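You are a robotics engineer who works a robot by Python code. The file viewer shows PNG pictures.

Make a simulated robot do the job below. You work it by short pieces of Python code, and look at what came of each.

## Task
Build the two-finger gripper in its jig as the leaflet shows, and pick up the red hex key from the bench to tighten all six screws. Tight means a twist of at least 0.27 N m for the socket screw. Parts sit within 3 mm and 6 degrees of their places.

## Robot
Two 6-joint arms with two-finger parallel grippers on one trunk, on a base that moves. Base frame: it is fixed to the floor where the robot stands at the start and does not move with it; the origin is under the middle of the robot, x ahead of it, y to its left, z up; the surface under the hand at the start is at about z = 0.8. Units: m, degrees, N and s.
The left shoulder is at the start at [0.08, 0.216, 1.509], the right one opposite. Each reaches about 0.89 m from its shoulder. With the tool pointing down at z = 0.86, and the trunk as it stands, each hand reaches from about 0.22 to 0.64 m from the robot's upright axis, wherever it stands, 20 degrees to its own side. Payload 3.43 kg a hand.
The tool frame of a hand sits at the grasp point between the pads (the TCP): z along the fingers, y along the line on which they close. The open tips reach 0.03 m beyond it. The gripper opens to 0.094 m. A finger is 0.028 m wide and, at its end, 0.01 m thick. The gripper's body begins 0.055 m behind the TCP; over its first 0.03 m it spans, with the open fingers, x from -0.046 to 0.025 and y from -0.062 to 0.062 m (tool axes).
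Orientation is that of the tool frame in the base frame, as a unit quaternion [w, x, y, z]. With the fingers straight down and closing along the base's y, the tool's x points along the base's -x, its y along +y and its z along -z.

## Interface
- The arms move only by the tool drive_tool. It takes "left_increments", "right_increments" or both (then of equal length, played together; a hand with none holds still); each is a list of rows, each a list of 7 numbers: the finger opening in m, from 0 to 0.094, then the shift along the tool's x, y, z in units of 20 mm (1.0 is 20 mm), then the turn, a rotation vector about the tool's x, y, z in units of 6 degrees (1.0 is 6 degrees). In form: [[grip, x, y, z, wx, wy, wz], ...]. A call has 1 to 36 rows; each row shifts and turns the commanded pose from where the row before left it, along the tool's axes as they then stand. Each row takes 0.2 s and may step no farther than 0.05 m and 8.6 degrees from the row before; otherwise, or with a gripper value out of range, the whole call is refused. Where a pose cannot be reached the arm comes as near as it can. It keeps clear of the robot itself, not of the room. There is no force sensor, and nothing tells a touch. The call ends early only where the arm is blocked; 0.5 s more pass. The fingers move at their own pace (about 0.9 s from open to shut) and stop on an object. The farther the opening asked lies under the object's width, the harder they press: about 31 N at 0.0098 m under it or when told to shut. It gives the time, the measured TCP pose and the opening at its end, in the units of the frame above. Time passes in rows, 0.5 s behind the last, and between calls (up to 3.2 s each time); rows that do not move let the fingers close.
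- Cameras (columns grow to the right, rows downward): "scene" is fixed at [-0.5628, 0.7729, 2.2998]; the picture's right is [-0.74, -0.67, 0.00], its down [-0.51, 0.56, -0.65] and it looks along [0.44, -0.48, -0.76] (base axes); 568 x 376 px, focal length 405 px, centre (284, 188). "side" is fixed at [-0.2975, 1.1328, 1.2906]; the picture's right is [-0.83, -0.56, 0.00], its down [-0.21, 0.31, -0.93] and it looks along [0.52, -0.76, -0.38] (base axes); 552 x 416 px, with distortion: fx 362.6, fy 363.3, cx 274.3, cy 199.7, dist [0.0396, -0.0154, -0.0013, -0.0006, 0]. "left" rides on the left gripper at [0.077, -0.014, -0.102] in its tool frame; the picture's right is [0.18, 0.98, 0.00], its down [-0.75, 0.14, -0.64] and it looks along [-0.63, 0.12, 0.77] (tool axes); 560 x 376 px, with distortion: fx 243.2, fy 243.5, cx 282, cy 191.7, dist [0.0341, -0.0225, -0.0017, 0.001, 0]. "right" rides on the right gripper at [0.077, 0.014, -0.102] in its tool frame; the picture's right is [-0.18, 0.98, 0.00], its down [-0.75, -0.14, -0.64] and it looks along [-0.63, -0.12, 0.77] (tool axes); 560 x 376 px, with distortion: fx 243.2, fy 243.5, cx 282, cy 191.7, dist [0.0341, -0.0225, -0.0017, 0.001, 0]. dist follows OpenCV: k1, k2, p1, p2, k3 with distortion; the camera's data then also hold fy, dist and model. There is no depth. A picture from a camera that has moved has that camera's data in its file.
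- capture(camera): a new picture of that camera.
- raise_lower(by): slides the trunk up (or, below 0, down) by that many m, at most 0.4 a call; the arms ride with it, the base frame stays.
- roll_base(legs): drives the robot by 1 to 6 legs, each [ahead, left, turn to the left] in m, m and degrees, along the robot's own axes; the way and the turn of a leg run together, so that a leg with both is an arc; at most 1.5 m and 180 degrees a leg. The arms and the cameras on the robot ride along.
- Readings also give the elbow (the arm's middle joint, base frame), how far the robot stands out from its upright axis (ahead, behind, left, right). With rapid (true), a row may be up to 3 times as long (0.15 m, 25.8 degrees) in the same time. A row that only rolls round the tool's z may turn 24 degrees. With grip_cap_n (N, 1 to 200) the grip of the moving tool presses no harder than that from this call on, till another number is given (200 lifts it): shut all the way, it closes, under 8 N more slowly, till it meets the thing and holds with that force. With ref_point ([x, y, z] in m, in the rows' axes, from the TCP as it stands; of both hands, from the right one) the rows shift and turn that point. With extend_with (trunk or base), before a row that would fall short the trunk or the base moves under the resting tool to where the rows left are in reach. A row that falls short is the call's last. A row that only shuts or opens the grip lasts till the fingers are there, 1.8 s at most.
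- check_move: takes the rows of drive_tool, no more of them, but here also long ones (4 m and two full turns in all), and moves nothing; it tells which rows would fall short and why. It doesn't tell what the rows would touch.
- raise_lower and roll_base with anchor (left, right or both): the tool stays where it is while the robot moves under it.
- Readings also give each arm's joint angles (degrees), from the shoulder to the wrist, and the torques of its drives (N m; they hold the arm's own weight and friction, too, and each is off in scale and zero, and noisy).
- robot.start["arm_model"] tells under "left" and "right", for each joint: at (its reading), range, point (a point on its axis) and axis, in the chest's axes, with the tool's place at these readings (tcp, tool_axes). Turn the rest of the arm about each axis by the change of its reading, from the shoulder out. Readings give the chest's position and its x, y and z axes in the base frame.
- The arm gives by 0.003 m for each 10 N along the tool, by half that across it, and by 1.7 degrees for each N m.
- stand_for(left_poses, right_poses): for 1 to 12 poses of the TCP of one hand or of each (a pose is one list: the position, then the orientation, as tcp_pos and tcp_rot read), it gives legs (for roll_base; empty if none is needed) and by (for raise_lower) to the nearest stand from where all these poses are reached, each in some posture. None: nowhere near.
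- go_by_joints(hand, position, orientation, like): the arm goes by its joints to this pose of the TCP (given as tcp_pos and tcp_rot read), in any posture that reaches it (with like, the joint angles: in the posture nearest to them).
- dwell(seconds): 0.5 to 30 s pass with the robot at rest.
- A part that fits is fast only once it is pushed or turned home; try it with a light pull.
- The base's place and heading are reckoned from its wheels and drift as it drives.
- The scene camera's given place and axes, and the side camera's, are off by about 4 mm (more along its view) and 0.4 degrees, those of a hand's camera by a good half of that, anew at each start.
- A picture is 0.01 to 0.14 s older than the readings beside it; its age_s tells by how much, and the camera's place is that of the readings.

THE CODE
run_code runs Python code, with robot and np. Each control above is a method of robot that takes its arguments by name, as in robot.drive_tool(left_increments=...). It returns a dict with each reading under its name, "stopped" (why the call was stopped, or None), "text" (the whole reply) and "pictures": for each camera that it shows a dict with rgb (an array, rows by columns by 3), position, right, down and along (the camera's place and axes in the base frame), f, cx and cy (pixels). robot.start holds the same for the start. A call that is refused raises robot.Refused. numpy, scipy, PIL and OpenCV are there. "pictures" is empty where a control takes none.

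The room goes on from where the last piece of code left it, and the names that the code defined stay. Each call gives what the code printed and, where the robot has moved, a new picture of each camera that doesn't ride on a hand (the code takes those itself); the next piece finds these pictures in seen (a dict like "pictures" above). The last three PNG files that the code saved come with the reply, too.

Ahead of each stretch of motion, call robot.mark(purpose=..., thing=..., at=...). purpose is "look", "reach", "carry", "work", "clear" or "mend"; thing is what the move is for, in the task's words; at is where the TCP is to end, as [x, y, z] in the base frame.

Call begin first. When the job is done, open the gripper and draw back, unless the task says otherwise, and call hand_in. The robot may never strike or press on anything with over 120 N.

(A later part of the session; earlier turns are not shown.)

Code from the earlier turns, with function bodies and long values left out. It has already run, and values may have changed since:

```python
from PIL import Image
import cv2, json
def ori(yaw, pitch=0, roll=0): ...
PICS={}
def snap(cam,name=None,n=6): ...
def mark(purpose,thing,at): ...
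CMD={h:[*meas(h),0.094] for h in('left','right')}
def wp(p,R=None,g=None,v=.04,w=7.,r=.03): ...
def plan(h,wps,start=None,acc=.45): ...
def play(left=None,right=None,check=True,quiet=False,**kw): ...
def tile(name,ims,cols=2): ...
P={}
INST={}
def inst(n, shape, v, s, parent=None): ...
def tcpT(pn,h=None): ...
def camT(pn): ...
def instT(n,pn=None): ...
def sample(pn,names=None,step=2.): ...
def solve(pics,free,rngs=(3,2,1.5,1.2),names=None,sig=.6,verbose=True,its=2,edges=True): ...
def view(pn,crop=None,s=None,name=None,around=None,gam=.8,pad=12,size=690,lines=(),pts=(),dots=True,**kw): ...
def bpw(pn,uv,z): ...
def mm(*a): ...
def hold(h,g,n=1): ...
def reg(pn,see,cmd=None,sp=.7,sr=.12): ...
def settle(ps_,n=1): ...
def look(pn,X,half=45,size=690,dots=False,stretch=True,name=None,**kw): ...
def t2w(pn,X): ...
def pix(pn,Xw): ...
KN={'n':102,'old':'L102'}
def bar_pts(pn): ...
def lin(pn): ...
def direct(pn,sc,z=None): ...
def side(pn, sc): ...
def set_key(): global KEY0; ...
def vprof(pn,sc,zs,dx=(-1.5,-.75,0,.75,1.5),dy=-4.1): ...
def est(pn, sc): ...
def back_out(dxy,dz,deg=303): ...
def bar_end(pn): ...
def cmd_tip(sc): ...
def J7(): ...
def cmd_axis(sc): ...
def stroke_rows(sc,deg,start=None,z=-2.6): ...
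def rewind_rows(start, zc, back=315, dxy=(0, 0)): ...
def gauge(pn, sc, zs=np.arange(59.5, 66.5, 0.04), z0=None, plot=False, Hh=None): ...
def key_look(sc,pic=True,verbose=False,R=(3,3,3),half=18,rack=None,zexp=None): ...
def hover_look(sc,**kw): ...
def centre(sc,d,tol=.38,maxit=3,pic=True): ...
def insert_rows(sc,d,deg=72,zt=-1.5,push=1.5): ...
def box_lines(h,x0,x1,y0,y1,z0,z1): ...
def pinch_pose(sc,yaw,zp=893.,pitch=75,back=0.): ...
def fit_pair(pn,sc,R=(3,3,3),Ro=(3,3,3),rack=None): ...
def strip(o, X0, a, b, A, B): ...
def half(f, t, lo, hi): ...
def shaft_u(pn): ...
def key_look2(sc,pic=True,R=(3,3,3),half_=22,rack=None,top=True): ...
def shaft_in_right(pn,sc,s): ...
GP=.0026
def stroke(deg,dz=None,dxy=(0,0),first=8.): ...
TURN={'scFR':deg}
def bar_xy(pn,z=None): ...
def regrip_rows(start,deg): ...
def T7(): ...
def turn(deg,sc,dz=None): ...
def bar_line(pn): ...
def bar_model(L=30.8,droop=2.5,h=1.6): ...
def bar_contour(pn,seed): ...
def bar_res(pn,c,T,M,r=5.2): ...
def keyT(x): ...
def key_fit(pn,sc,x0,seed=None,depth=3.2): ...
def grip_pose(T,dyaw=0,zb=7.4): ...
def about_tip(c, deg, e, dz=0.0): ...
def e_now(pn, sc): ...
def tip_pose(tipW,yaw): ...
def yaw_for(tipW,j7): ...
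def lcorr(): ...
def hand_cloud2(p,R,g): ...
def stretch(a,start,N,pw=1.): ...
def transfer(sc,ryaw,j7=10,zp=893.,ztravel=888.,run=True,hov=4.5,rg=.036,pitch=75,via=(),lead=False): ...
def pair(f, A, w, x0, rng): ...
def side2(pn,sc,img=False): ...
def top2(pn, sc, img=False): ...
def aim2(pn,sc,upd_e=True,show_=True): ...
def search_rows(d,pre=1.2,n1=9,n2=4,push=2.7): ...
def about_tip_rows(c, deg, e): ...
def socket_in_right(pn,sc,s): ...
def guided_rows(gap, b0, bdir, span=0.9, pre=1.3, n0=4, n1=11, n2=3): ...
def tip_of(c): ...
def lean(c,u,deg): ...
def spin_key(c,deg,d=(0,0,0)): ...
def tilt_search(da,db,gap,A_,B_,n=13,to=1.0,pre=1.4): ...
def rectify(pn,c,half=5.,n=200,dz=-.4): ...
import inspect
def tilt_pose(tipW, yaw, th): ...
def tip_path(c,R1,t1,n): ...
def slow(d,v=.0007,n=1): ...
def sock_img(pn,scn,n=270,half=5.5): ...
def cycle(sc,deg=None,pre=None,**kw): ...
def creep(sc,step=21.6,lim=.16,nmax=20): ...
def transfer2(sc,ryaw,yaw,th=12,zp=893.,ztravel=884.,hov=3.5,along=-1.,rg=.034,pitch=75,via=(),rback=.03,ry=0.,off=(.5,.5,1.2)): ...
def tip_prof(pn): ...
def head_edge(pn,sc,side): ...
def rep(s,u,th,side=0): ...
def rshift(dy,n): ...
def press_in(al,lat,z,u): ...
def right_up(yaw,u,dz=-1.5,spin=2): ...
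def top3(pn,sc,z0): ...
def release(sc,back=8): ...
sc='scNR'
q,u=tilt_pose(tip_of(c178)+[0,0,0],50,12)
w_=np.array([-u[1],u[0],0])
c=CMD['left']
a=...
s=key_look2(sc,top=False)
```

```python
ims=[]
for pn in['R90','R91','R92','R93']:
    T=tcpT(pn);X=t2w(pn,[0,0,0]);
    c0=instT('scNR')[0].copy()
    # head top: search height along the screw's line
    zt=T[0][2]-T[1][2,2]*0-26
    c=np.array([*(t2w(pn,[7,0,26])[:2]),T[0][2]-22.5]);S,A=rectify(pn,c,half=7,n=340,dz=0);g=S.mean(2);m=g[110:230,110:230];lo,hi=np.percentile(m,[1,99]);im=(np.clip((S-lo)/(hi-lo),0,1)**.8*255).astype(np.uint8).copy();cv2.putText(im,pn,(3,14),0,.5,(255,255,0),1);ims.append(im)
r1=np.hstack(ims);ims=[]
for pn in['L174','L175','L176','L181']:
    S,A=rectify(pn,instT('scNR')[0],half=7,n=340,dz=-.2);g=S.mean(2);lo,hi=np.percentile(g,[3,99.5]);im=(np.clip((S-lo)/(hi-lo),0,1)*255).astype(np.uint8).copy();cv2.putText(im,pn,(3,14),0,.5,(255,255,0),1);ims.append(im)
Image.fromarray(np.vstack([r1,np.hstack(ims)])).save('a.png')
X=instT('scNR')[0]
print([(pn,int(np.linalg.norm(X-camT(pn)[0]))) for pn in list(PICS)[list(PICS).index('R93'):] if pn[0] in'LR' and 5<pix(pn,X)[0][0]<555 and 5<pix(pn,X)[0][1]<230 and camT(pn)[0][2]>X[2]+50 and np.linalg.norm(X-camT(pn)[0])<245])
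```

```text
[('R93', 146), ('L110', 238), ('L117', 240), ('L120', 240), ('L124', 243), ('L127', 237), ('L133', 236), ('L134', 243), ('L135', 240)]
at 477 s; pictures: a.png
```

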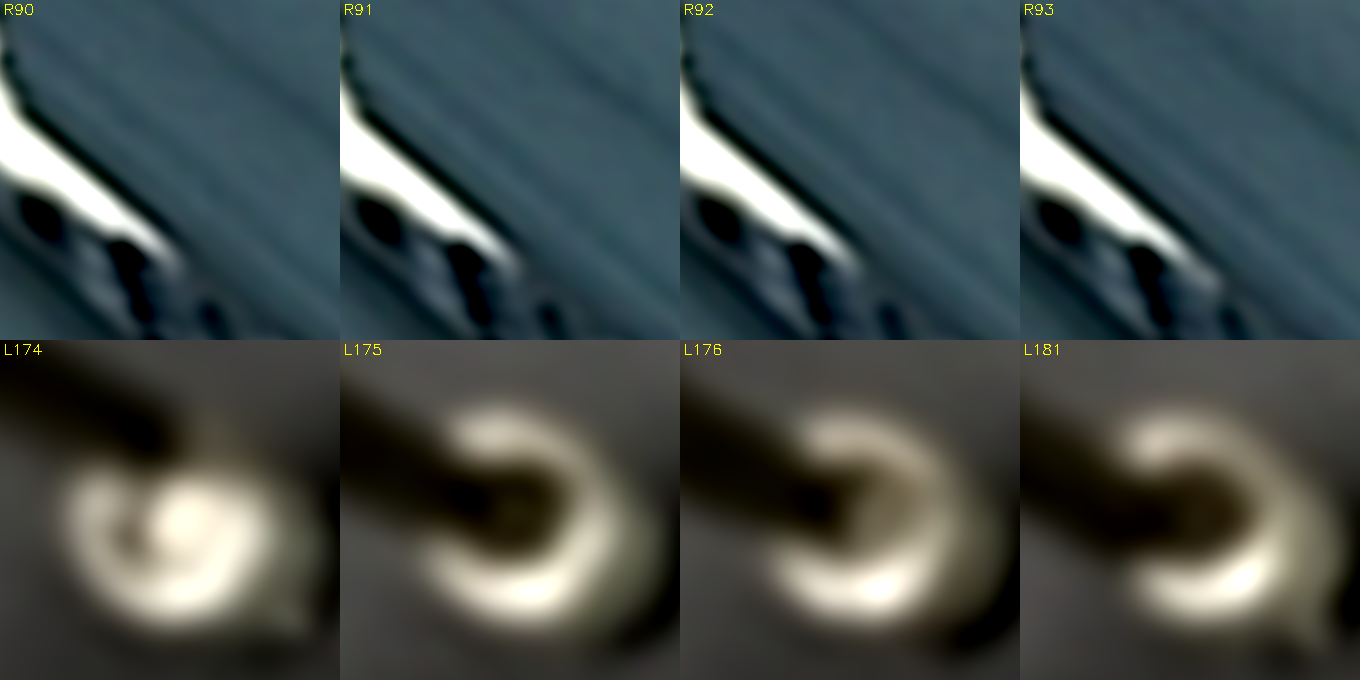

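```python
ims=[]
for pn in['R90','R91','R92','R93']:
    T=tcpT(pn);Xh=T[0]+T[1]@[7,0,24.5];uv=pix(pn,Xh)[0];print(uv,pix('R93',instT('scNR')[0]))
    c=np.array(bpw(pn,pix('R93',instT('scNR')[0]+[0,0,1.])[0],T[0][2]-24.5)).ravel()
    if c[2]<2:c=c*1e3
    S,A=rectify(pn,c,half=7,n=340,dz=0);g=S.mean(2);m=g[130:210,130:210];lo,hi=np.percentile(m,[0,100]);hi+=(hi-lo)*.6;im=(np.clip((S-lo+3)/(hi-lo),0,1)**.8*255).astype(np.uint8).copy();cv2.putText(im,pn,(3,14),0,.5,(255,255,0),1);ims.append(im)
Image.fromarray(np.hstack(ims)).save('a.png')
```

```text
[276.9599 145.7856] [[273.3077 142.9742]]
[276.9599 145.7856] [[273.3077 142.9742]]
[276.9599 145.7856] [[273.3077 142.9742]]
[276.9599 145.7856] [[273.3077 142.9742]]
at 477 s; pictures: a.png
```

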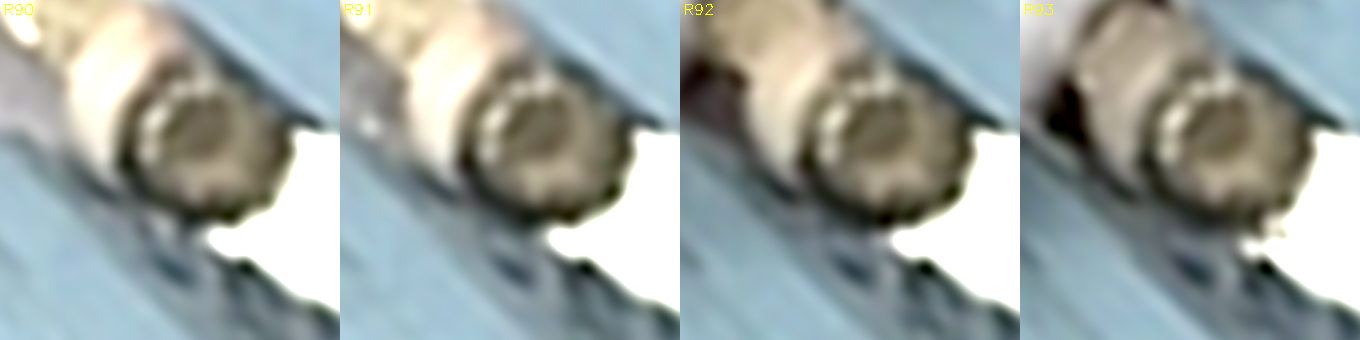

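```python
c=CMD['left'];a=[spin_key(c,-5,w_*-.3)];a.append(spin_key(a[-1],-5,w_*-.3))
play(left=settle(a),quiet=True);s=key_look2(sc,top=False);al,lat,z=rep(s,u,12)
```

```text
L184 direct [ 0.06 -0.78 -2.11] side {'dx': 0.2, 'xh': -0.0, 'wh': 8.4, 'ws': 4.0, 'top': 65.64, 'gap': nan} tip-cmd [ 0.59 -0.07  0.26] cmdtip [-0.03 -0.39 -2.37] J7 109.6 T [8.91 5.34 0.04] w 0.016 0.0343
along -0.00 lat(fit) 0.73 lat(side) 0.29 z -2.11 dx 0.20
at 478 s; pictures: scene, side, a.png
```

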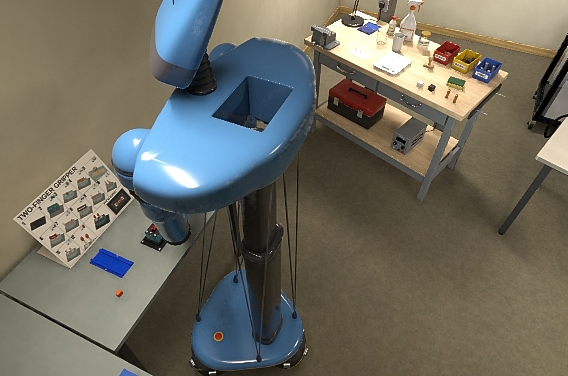

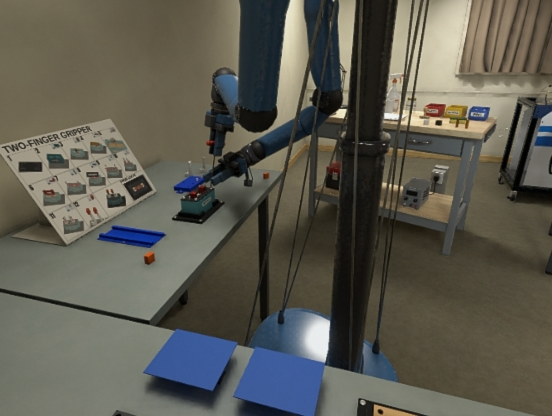

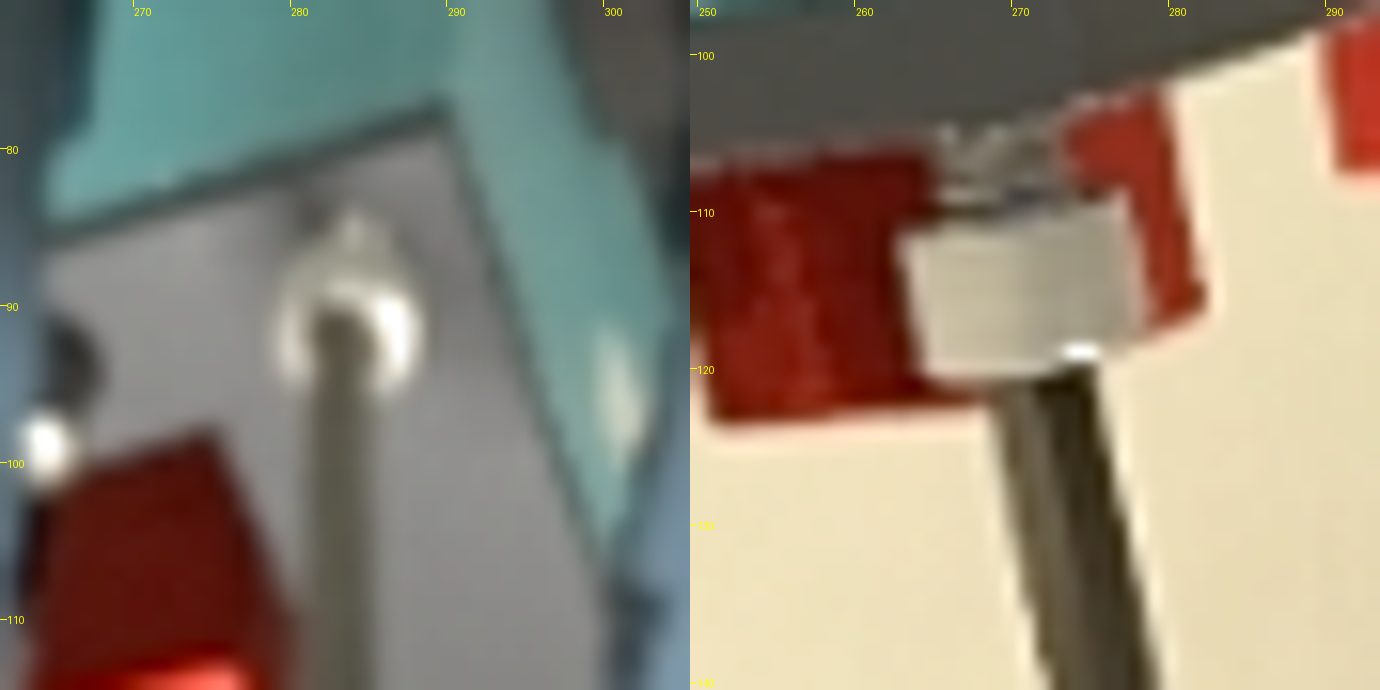

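```python
c=CMD['left'];a=tip_path(c,ori(58),tip_of(c)+[0,0,-1.5]-u*.5,5)
play(left=settle(a),quiet=True);s=key_look2(sc,top=False);rep(s,u,0);pn='L%d'%KN['n'];print(socket_in_right(pn,sc,s),top3(pn,sc,64.7))
T=tcpT(pn);print('axis',(T[0]+T[1][:,2]*137.6-instT(sc)[0]).round(2))
```

```text
L185 direct [-0.01 -1.55 -2.69] side {'dx': 0.16, 'xh': 0.05, 'wh': 8.2, 'ws': 3.9, 'top': 65.53, 'gap': nan} tip-cmd [-0.47 -1.97  1.17] cmdtip [ 0.39  0.07 -3.85] J7 101.3 T [ 7.28  4.62 -0.07] w 0.016 0.0343
along 1.51 lat(fit) 1.16 lat(side) 0.30 z -2.69 dx 0.16
[ 3.9621 -0.1783 23.14  ] (np.float64(65.04), 226)
axis [ 0.49 -2.6  -2.68]
at 480 s; pictures: scene, side, a.png
```

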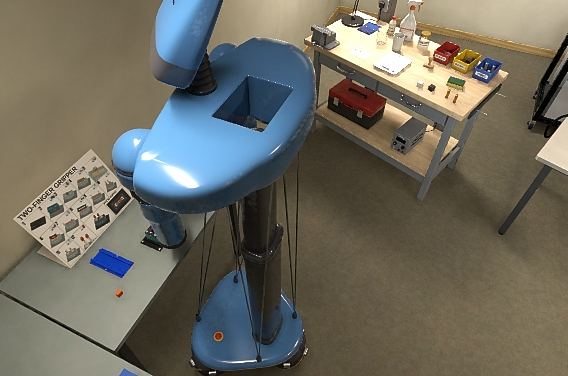

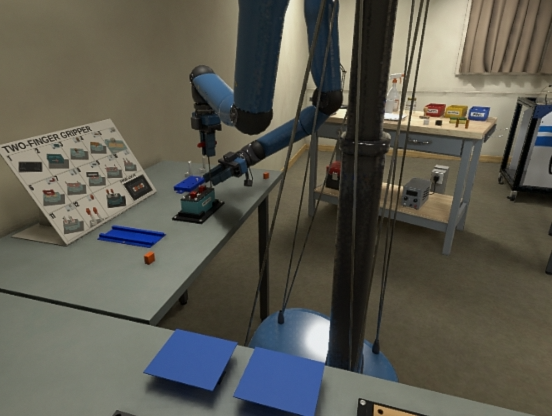

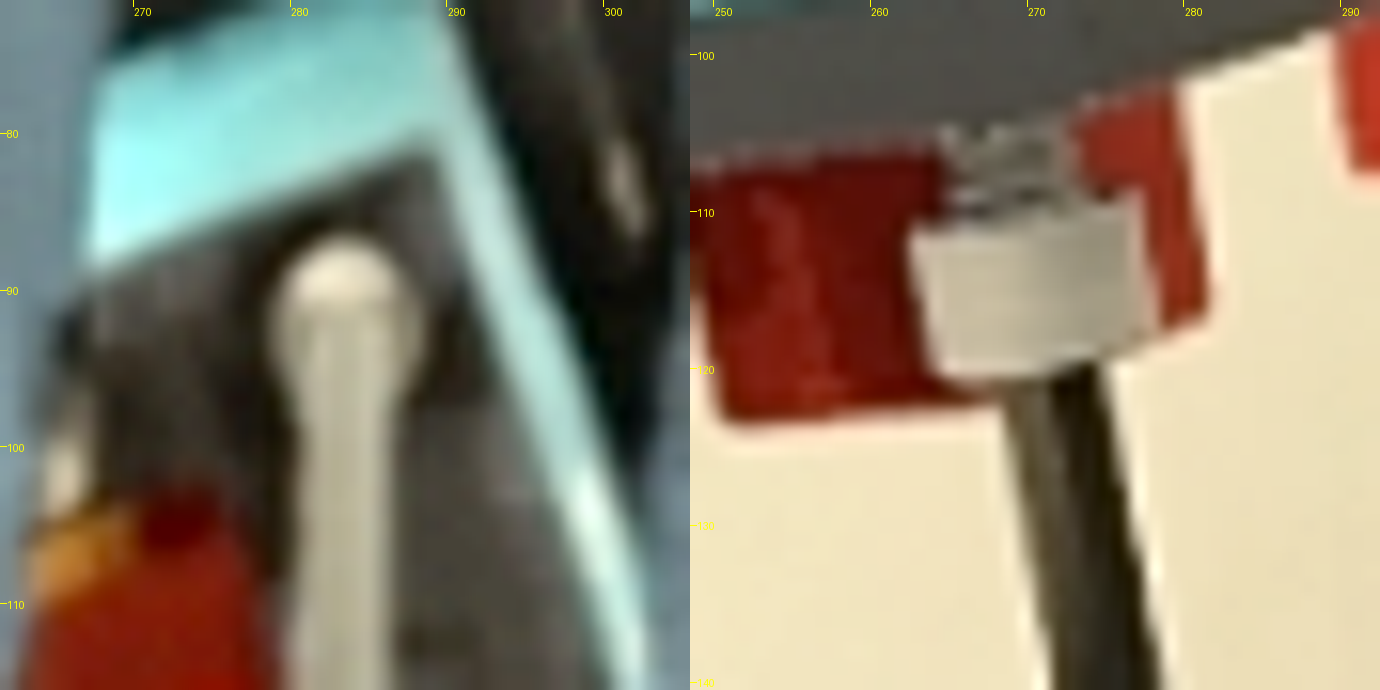

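```python
TURN[sc]=0;deg=J7()+170.5;a=stroke(deg,dz=.2,dxy=(0,1.4));b=hold('right',GP,len(a))
play(left=a,right=b,quiet=True);TURN[sc]+=deg;P[sc+'.z']=64.1;KN['obs_same']=False;s=key_look2(sc,pic=False,top=False);print(TURN[sc],top3('L%d'%KN['n'],sc,64.1))
assert top3('L%d'%KN['n'],sc,64.1)[0]<64.75
cycle(sc,pre=(0,0,.5));P[sc+'.z']=63.3;s=key_look2(sc,top=False);print(TURN[sc],top3('L%d'%KN['n'],sc,63.3))
```

```text
L186 direct [ 2.29  0.47 -3.91] side {'dx': -0.05, 'xh': 0.1, 'wh': 8.2, 'ws': 4.4, 'top': 64.42, 'gap': nan} tip-cmd [ 1.4  -0.16 -0.88] cmdtip [ 0.89  0.63 -3.03] J7 -170.9 T [ 9.07  5.98 -0.02] w 0.016 0.0044
271.8 (np.float64(64.29), 319)
regrip w 0.0159 T7 -0.04 J7 170.4
(631, -170.5, -0.02, 0.0159, np.float64(-0.31))
L187 direct [ 0.49  0.37 -4.03] side {'dx': 0.02, 'xh': 0.1, 'wh': 8.3, 'ws': 4.4, 'top': 63.58, 'gap': nan} tip-cmd [-0.36 -0.15 -1.53] cmdtip [ 0.85  0.52 -2.5 ] J7 -170.5 T [ 8.67  6.64 -0.02] w 0.0159 0.0044
631.3 (np.float64(63.7), 236)
at 492 s; pictures: scene, side, a.png
```

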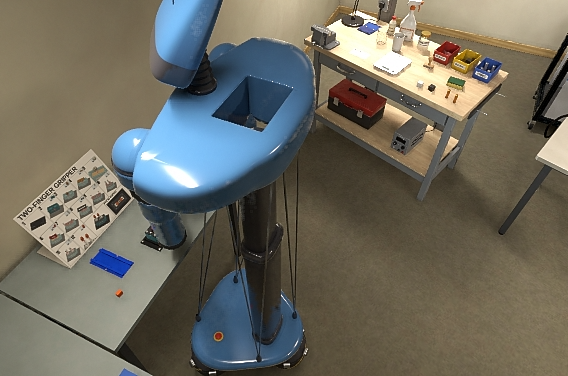

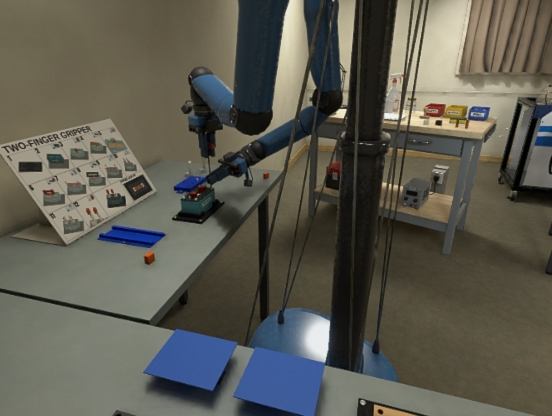

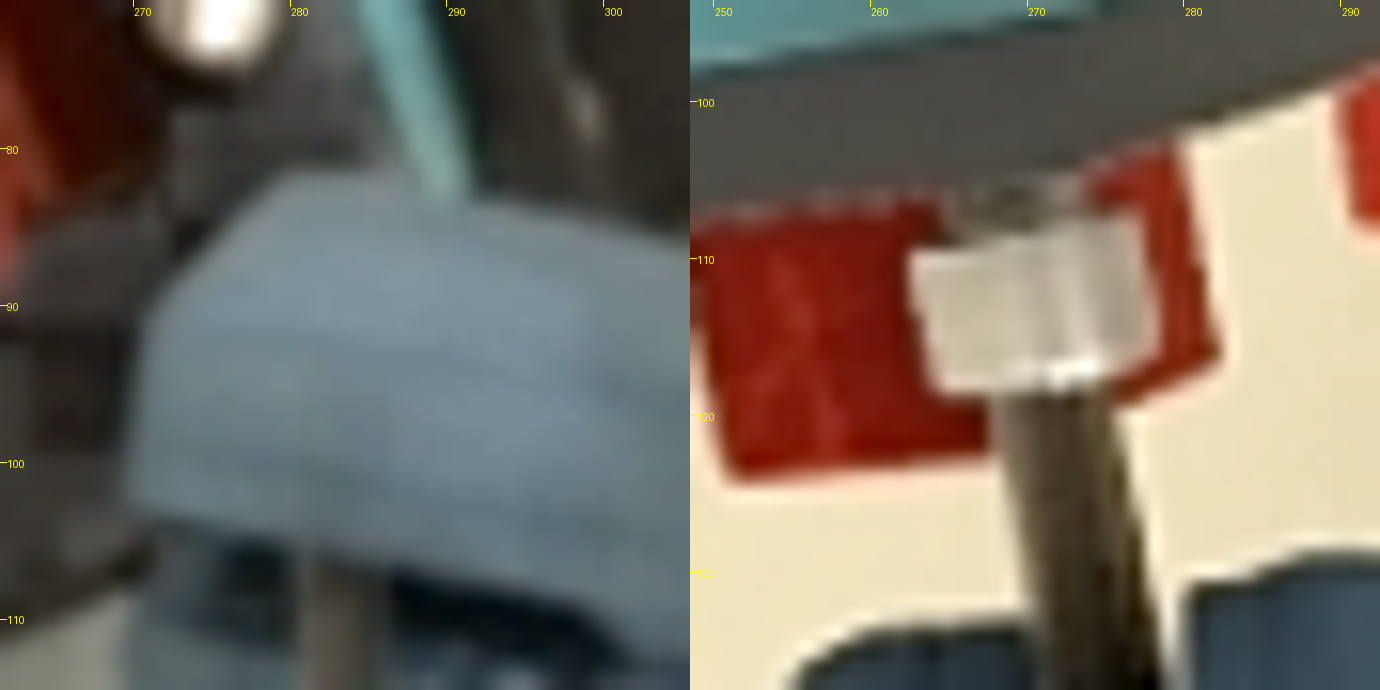

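```python
cycle(sc);P[sc+'.z']=62.5;s=key_look2(sc,pic=False,top=False);t3=top3('L%d'%KN['n'],sc,62.5);print(TURN[sc],t3);assert t3[0]>62.65
cycle(sc,deg=320,grip_cap_n=24);ok=-T7()>.16 or creep(sc)
if not ok:
    cycle(sc,deg=0,pre=(0,0,-.1));ok=-T7()>.16 or creep(sc,nmax=10)
P[sc+'.z']=61.6;print(ok);s=key_look2(sc,top=False)
```

```text
regrip w 0.016 T7 -0.07 J7 170.7
(992, -170.7, -0.04, 0.0159, np.float64(-0.4))
L188 direct [ 1.68  0.69 -3.86] side {'dx': -0.02, 'xh': 0.1, 'wh': 8.2, 'ws': 4.3, 'top': 62.9, 'gap': nan} tip-cmd [ 0.94  0.09 -1.4 ] cmdtip [ 0.75  0.59 -2.46] J7 -170.7 T [10.7   7.23 -0.04] w 0.0159 0.0044
991.5 (np.float64(62.88), 344)
regrip w 0.016 T7 0.0 J7 170.8
(1330, -149.7, -0.05, 0.016, np.float64(-0.22))
(1352, -170.6, -0.06, 0.016, np.float64(-0.39))
regrip w 0.0158 T7 -0.04 J7 170.5
(1392, 149.1, 0.0, 0.0158, np.float64(-0.71))
(1414, 127.2, 0.01, 0.0158, np.float64(-0.34))
(1435, 105.6, -0.17, 0.0158, np.float64(-0.52))
True
L189 direct [-0.51  1.06 -3.55] side {'dx': -3.72, 'xh': 0.05, 'wh': 8.3, 'ws': 3.8, 'top': 62.04, 'gap': nan} tip-cmd [-0.09 -0.34 -1.21] cmdtip [ 0.74  1.62 -2.34] J7 105.6 T [ 9.24  5.82 -0.17] w 0.0158 0.0039
at 525 s; pictures: scene, side, a.png
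```

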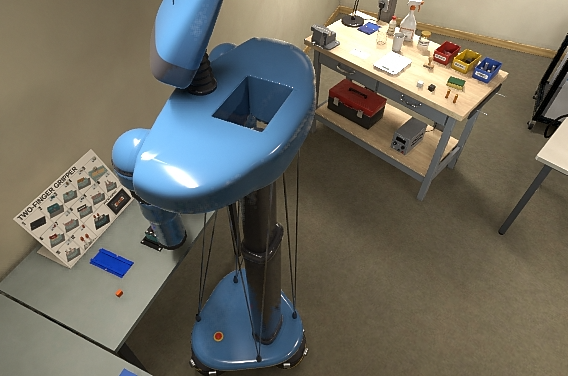

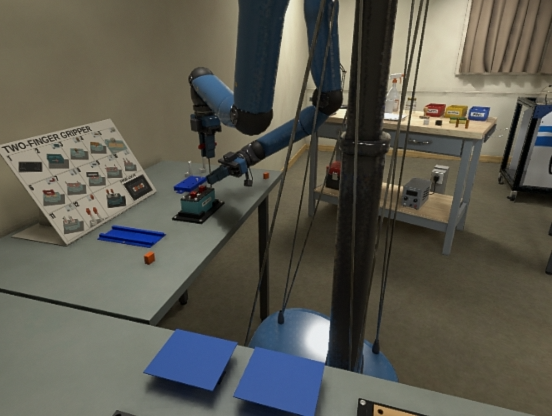

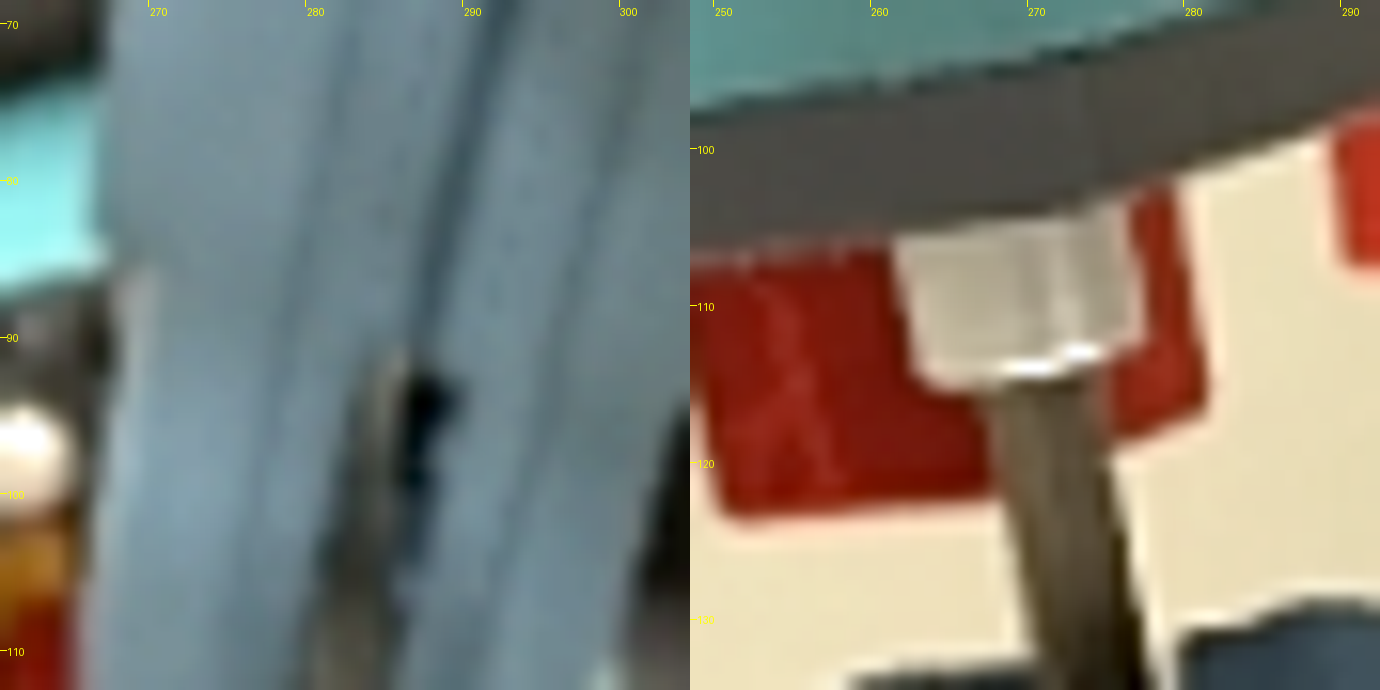

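```python
def finish(sc,goal=.48):
    for i in range(6):
        t=-T7()
        if t>=goal:break
        turn(float(np.clip((goal+.06-t)/.025,4,14)),sc)
finish(sc)
```

```text
(1449, 92.3, -0.48, 0.0157, np.float64(-1.17))
at 526 s; pictures: scene, side
```

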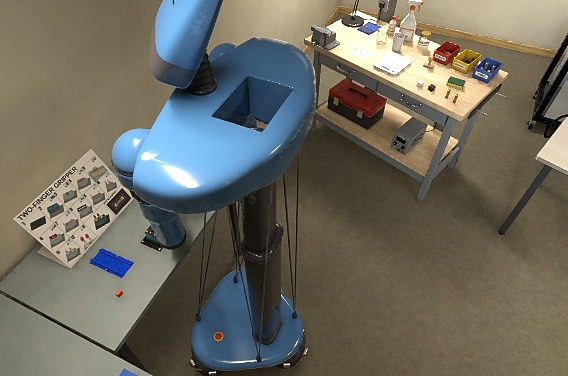

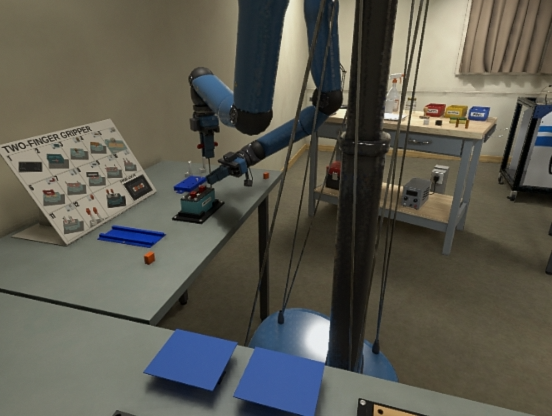

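```python
s=release(sc)
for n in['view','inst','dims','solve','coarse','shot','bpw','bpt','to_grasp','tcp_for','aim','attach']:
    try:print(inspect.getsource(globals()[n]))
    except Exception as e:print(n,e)
```

```text
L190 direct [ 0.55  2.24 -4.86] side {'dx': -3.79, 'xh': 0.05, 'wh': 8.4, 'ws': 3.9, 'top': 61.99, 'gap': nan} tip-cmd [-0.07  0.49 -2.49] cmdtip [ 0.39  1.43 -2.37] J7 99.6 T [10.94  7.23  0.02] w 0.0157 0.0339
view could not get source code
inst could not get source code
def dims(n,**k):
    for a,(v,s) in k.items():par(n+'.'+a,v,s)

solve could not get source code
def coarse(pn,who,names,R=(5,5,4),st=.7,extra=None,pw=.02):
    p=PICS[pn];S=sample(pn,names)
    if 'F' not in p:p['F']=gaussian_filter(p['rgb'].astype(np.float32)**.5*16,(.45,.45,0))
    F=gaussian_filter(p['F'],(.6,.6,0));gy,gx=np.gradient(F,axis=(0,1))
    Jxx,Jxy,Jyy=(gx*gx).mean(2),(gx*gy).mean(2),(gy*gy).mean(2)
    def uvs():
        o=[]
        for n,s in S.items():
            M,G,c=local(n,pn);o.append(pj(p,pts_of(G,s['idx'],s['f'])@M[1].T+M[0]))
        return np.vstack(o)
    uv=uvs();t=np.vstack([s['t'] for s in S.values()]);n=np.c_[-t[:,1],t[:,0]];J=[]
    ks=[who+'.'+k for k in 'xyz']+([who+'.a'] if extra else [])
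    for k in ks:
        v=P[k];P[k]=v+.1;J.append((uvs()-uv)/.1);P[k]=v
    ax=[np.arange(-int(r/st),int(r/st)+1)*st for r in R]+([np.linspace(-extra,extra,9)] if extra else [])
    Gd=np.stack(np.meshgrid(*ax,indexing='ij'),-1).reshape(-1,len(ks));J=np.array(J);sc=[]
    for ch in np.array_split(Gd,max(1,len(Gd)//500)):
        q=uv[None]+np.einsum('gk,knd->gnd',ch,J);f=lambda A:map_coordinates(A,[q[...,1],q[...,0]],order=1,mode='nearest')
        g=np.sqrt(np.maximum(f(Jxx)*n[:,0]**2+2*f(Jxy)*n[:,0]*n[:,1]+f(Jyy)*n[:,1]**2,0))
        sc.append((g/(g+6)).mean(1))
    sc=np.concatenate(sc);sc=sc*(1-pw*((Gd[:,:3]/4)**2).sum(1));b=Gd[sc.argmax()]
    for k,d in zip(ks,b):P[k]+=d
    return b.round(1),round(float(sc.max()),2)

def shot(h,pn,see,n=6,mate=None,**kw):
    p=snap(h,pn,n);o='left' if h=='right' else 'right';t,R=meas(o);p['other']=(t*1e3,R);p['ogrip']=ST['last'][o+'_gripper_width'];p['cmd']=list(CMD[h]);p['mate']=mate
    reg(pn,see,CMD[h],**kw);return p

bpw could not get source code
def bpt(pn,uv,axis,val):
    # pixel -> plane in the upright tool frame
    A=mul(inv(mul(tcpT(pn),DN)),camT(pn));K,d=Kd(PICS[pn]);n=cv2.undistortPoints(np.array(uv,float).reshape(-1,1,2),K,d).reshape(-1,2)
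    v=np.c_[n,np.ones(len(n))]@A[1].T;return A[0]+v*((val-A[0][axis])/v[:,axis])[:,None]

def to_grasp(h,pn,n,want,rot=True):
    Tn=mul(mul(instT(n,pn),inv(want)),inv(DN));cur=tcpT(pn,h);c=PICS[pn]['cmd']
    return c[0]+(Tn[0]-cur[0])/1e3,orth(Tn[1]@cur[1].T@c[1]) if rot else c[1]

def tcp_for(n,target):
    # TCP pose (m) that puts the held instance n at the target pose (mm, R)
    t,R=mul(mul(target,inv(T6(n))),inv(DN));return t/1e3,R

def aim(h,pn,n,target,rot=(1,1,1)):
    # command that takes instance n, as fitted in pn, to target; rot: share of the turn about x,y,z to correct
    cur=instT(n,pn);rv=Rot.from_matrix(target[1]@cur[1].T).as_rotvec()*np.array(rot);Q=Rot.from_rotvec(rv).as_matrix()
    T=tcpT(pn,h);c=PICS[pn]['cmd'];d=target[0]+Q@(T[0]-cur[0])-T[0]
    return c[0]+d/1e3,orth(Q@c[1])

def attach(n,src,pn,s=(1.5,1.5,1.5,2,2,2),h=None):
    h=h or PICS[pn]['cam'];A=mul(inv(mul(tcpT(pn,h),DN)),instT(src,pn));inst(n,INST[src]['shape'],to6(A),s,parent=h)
at 527 s; pictures: scene, side, a.png
```

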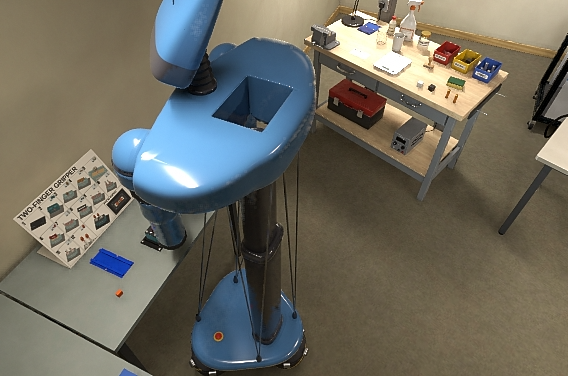

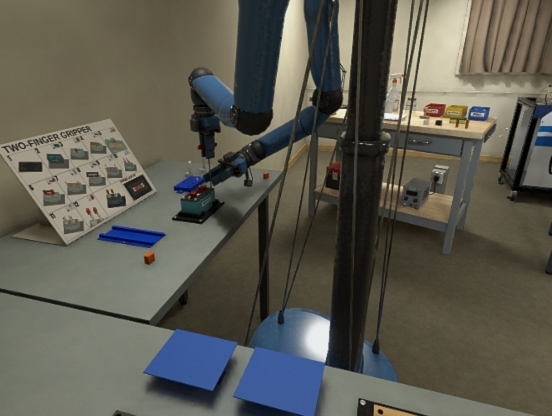

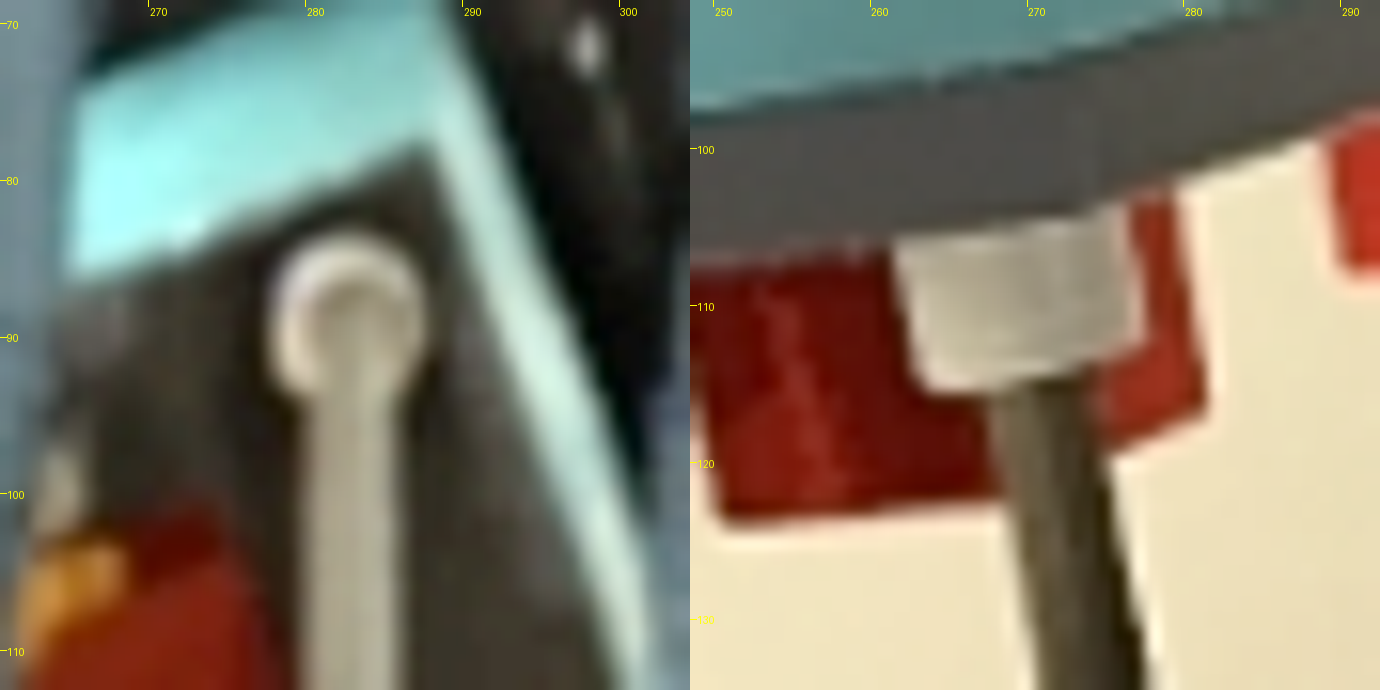

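```python
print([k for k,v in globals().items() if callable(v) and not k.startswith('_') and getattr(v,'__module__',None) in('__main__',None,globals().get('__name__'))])
print({k:(v['shape'],v.get('parent')) for k,v in INST.items()})
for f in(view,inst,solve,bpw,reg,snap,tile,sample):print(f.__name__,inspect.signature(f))
for X,nm in(([605,-309,830],'A'),([578,-378,830],'B'),([362,323,815],'padL'),([280,-381,815],'padR')):
    L=[]
    for pn in PICS:
        try:d=np.linalg.norm(np.array(X)-camT(pn)[0]);uv=pix(pn,np.array(X,float))[0];fr=(np.array(X)-camT(pn)[0])@camT(pn)[1][:,2]
        except Exception:continue
        if fr>0 and d<420 and 15<uv[0]<545 and 15<uv[1]<(235 if 120<uv[0]<500 else 360):L.append((int(d),pn,tuple(uv.astype(int).tolist())))
    print(nm,sorted(L)[:16])
```

```text
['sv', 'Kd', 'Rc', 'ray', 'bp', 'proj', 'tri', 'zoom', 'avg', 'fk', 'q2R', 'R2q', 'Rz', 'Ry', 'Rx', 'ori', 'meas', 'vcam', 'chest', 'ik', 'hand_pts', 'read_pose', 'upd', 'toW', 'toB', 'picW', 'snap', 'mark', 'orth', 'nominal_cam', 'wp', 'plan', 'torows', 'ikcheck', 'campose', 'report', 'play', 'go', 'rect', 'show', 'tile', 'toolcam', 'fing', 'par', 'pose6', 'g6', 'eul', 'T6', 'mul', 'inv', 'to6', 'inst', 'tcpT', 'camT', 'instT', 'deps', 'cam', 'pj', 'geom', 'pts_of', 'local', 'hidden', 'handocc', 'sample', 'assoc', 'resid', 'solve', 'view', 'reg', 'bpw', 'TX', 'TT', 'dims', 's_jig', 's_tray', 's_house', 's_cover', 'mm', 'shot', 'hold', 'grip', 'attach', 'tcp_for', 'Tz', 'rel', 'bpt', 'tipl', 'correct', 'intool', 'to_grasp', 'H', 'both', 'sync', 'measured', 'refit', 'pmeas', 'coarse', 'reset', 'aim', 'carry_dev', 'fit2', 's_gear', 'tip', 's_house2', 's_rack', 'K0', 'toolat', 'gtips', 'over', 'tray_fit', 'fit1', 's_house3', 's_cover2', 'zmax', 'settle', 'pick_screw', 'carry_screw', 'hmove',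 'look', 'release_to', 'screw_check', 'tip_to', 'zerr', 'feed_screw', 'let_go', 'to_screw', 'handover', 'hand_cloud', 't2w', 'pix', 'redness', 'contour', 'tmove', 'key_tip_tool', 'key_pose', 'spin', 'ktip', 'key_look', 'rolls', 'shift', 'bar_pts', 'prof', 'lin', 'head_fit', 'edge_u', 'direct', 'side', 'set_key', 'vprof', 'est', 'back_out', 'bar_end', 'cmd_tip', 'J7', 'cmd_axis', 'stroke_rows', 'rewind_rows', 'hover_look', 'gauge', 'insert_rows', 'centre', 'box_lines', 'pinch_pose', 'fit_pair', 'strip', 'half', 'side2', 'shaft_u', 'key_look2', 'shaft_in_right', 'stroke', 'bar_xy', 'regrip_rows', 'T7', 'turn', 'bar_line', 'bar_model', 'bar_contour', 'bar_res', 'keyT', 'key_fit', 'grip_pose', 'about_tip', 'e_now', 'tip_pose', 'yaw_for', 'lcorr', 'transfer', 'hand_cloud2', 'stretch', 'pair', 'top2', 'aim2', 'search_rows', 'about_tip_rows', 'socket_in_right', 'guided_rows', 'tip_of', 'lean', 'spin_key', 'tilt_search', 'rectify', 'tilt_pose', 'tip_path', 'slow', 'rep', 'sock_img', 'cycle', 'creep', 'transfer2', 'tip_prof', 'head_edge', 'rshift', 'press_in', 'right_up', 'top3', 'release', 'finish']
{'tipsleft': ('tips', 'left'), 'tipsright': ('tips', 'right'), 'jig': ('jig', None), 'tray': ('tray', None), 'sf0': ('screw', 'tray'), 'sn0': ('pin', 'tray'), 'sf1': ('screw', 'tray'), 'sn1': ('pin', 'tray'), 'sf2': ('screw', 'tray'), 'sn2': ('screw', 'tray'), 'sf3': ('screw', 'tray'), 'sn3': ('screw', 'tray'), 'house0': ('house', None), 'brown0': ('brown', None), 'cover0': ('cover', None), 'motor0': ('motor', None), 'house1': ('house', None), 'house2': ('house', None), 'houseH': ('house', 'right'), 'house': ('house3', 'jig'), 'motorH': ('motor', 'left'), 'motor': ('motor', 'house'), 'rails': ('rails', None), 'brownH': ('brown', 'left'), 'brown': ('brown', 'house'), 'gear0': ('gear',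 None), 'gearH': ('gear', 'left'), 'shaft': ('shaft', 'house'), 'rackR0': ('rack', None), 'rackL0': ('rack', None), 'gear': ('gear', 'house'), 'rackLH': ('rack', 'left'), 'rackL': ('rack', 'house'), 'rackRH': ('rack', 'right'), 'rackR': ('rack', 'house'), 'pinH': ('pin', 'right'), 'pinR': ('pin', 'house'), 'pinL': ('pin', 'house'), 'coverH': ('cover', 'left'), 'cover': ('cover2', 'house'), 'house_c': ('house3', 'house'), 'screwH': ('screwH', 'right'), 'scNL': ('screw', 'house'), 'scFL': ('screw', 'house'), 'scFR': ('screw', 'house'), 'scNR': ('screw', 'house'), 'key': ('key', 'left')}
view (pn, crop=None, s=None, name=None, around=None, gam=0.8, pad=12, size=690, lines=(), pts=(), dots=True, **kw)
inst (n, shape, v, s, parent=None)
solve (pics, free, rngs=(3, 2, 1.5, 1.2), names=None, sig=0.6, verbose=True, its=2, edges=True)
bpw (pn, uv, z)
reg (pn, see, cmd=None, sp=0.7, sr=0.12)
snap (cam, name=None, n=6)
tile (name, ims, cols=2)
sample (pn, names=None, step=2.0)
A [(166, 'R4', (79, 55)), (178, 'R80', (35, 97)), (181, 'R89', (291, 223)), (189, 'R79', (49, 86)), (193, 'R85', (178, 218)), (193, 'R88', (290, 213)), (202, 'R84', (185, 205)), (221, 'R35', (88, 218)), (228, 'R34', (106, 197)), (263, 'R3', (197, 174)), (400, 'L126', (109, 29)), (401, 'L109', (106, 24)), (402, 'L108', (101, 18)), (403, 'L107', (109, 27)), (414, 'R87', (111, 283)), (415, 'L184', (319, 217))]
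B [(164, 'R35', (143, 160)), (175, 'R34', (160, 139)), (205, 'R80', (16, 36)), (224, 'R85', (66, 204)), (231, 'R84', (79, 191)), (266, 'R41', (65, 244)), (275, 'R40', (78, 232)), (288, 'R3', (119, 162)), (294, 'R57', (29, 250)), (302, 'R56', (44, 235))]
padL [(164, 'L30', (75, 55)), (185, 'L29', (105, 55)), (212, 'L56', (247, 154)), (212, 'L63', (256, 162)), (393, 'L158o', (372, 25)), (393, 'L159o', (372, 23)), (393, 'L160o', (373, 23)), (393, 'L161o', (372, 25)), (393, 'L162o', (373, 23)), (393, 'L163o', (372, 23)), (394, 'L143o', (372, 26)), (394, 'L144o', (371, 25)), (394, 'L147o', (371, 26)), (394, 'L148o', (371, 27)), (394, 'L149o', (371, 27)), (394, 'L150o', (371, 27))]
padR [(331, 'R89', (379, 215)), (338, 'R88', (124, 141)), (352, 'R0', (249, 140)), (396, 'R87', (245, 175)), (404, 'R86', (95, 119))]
at 527 s; pictures: none, as the robot has not moved
```

```python
A0=[600,-318,825];B0=[575,-385,825]
tile('a.png',[look(pn,A0,half=62,size=460) for pn in('R4','R80','R89','R85','R88','R3')],3)
tile('b.png',[look(pn,B0,half=62,size=460) for pn in('R35','R34','R85','R84','R3','R41')],3)
tile('c.png',[look('L30',[362,323,815],half=50,size=460),look('L29',[362,323,815],half=50,size=460),look('L56',[362,323,815],half=40,size=460),look('R89',[280,-381,815],half=30,size=460),look('R88',[280,-381,815],half=30,size=460),look('R0',[280,-381,815],half=30,size=460)],3)
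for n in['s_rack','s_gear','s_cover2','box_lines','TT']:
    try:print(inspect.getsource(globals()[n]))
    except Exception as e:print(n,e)
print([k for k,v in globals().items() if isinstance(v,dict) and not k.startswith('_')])
```

```text
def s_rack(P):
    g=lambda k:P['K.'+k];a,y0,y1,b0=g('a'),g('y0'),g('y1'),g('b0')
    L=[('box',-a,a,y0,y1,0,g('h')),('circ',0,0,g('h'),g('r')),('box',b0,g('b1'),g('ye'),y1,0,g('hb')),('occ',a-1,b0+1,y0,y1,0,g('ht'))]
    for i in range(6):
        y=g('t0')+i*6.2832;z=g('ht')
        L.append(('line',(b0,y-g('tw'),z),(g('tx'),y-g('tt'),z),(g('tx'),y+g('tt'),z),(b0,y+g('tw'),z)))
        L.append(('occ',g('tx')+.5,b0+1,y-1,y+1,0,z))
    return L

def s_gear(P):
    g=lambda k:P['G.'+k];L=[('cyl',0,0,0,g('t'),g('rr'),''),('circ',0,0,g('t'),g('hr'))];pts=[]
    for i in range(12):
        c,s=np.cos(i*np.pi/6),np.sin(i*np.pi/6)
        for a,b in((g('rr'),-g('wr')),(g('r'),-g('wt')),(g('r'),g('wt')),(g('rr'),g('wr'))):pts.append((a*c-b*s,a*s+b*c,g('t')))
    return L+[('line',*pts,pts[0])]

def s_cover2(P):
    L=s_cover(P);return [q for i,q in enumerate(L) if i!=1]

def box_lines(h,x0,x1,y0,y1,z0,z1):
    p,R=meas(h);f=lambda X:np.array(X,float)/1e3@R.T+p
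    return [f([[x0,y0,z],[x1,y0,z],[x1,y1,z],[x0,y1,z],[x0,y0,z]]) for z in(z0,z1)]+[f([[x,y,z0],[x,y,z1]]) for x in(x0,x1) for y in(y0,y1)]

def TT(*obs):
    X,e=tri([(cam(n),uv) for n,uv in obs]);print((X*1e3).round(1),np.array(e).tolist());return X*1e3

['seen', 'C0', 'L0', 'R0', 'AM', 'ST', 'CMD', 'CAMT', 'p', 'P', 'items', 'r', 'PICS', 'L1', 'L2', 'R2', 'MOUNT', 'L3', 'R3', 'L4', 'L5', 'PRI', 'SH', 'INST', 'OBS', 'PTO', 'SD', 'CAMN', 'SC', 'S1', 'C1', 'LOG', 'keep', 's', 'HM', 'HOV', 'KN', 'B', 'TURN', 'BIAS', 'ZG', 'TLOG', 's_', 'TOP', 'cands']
at 527 s; pictures: a.png, b.png, c.png
```

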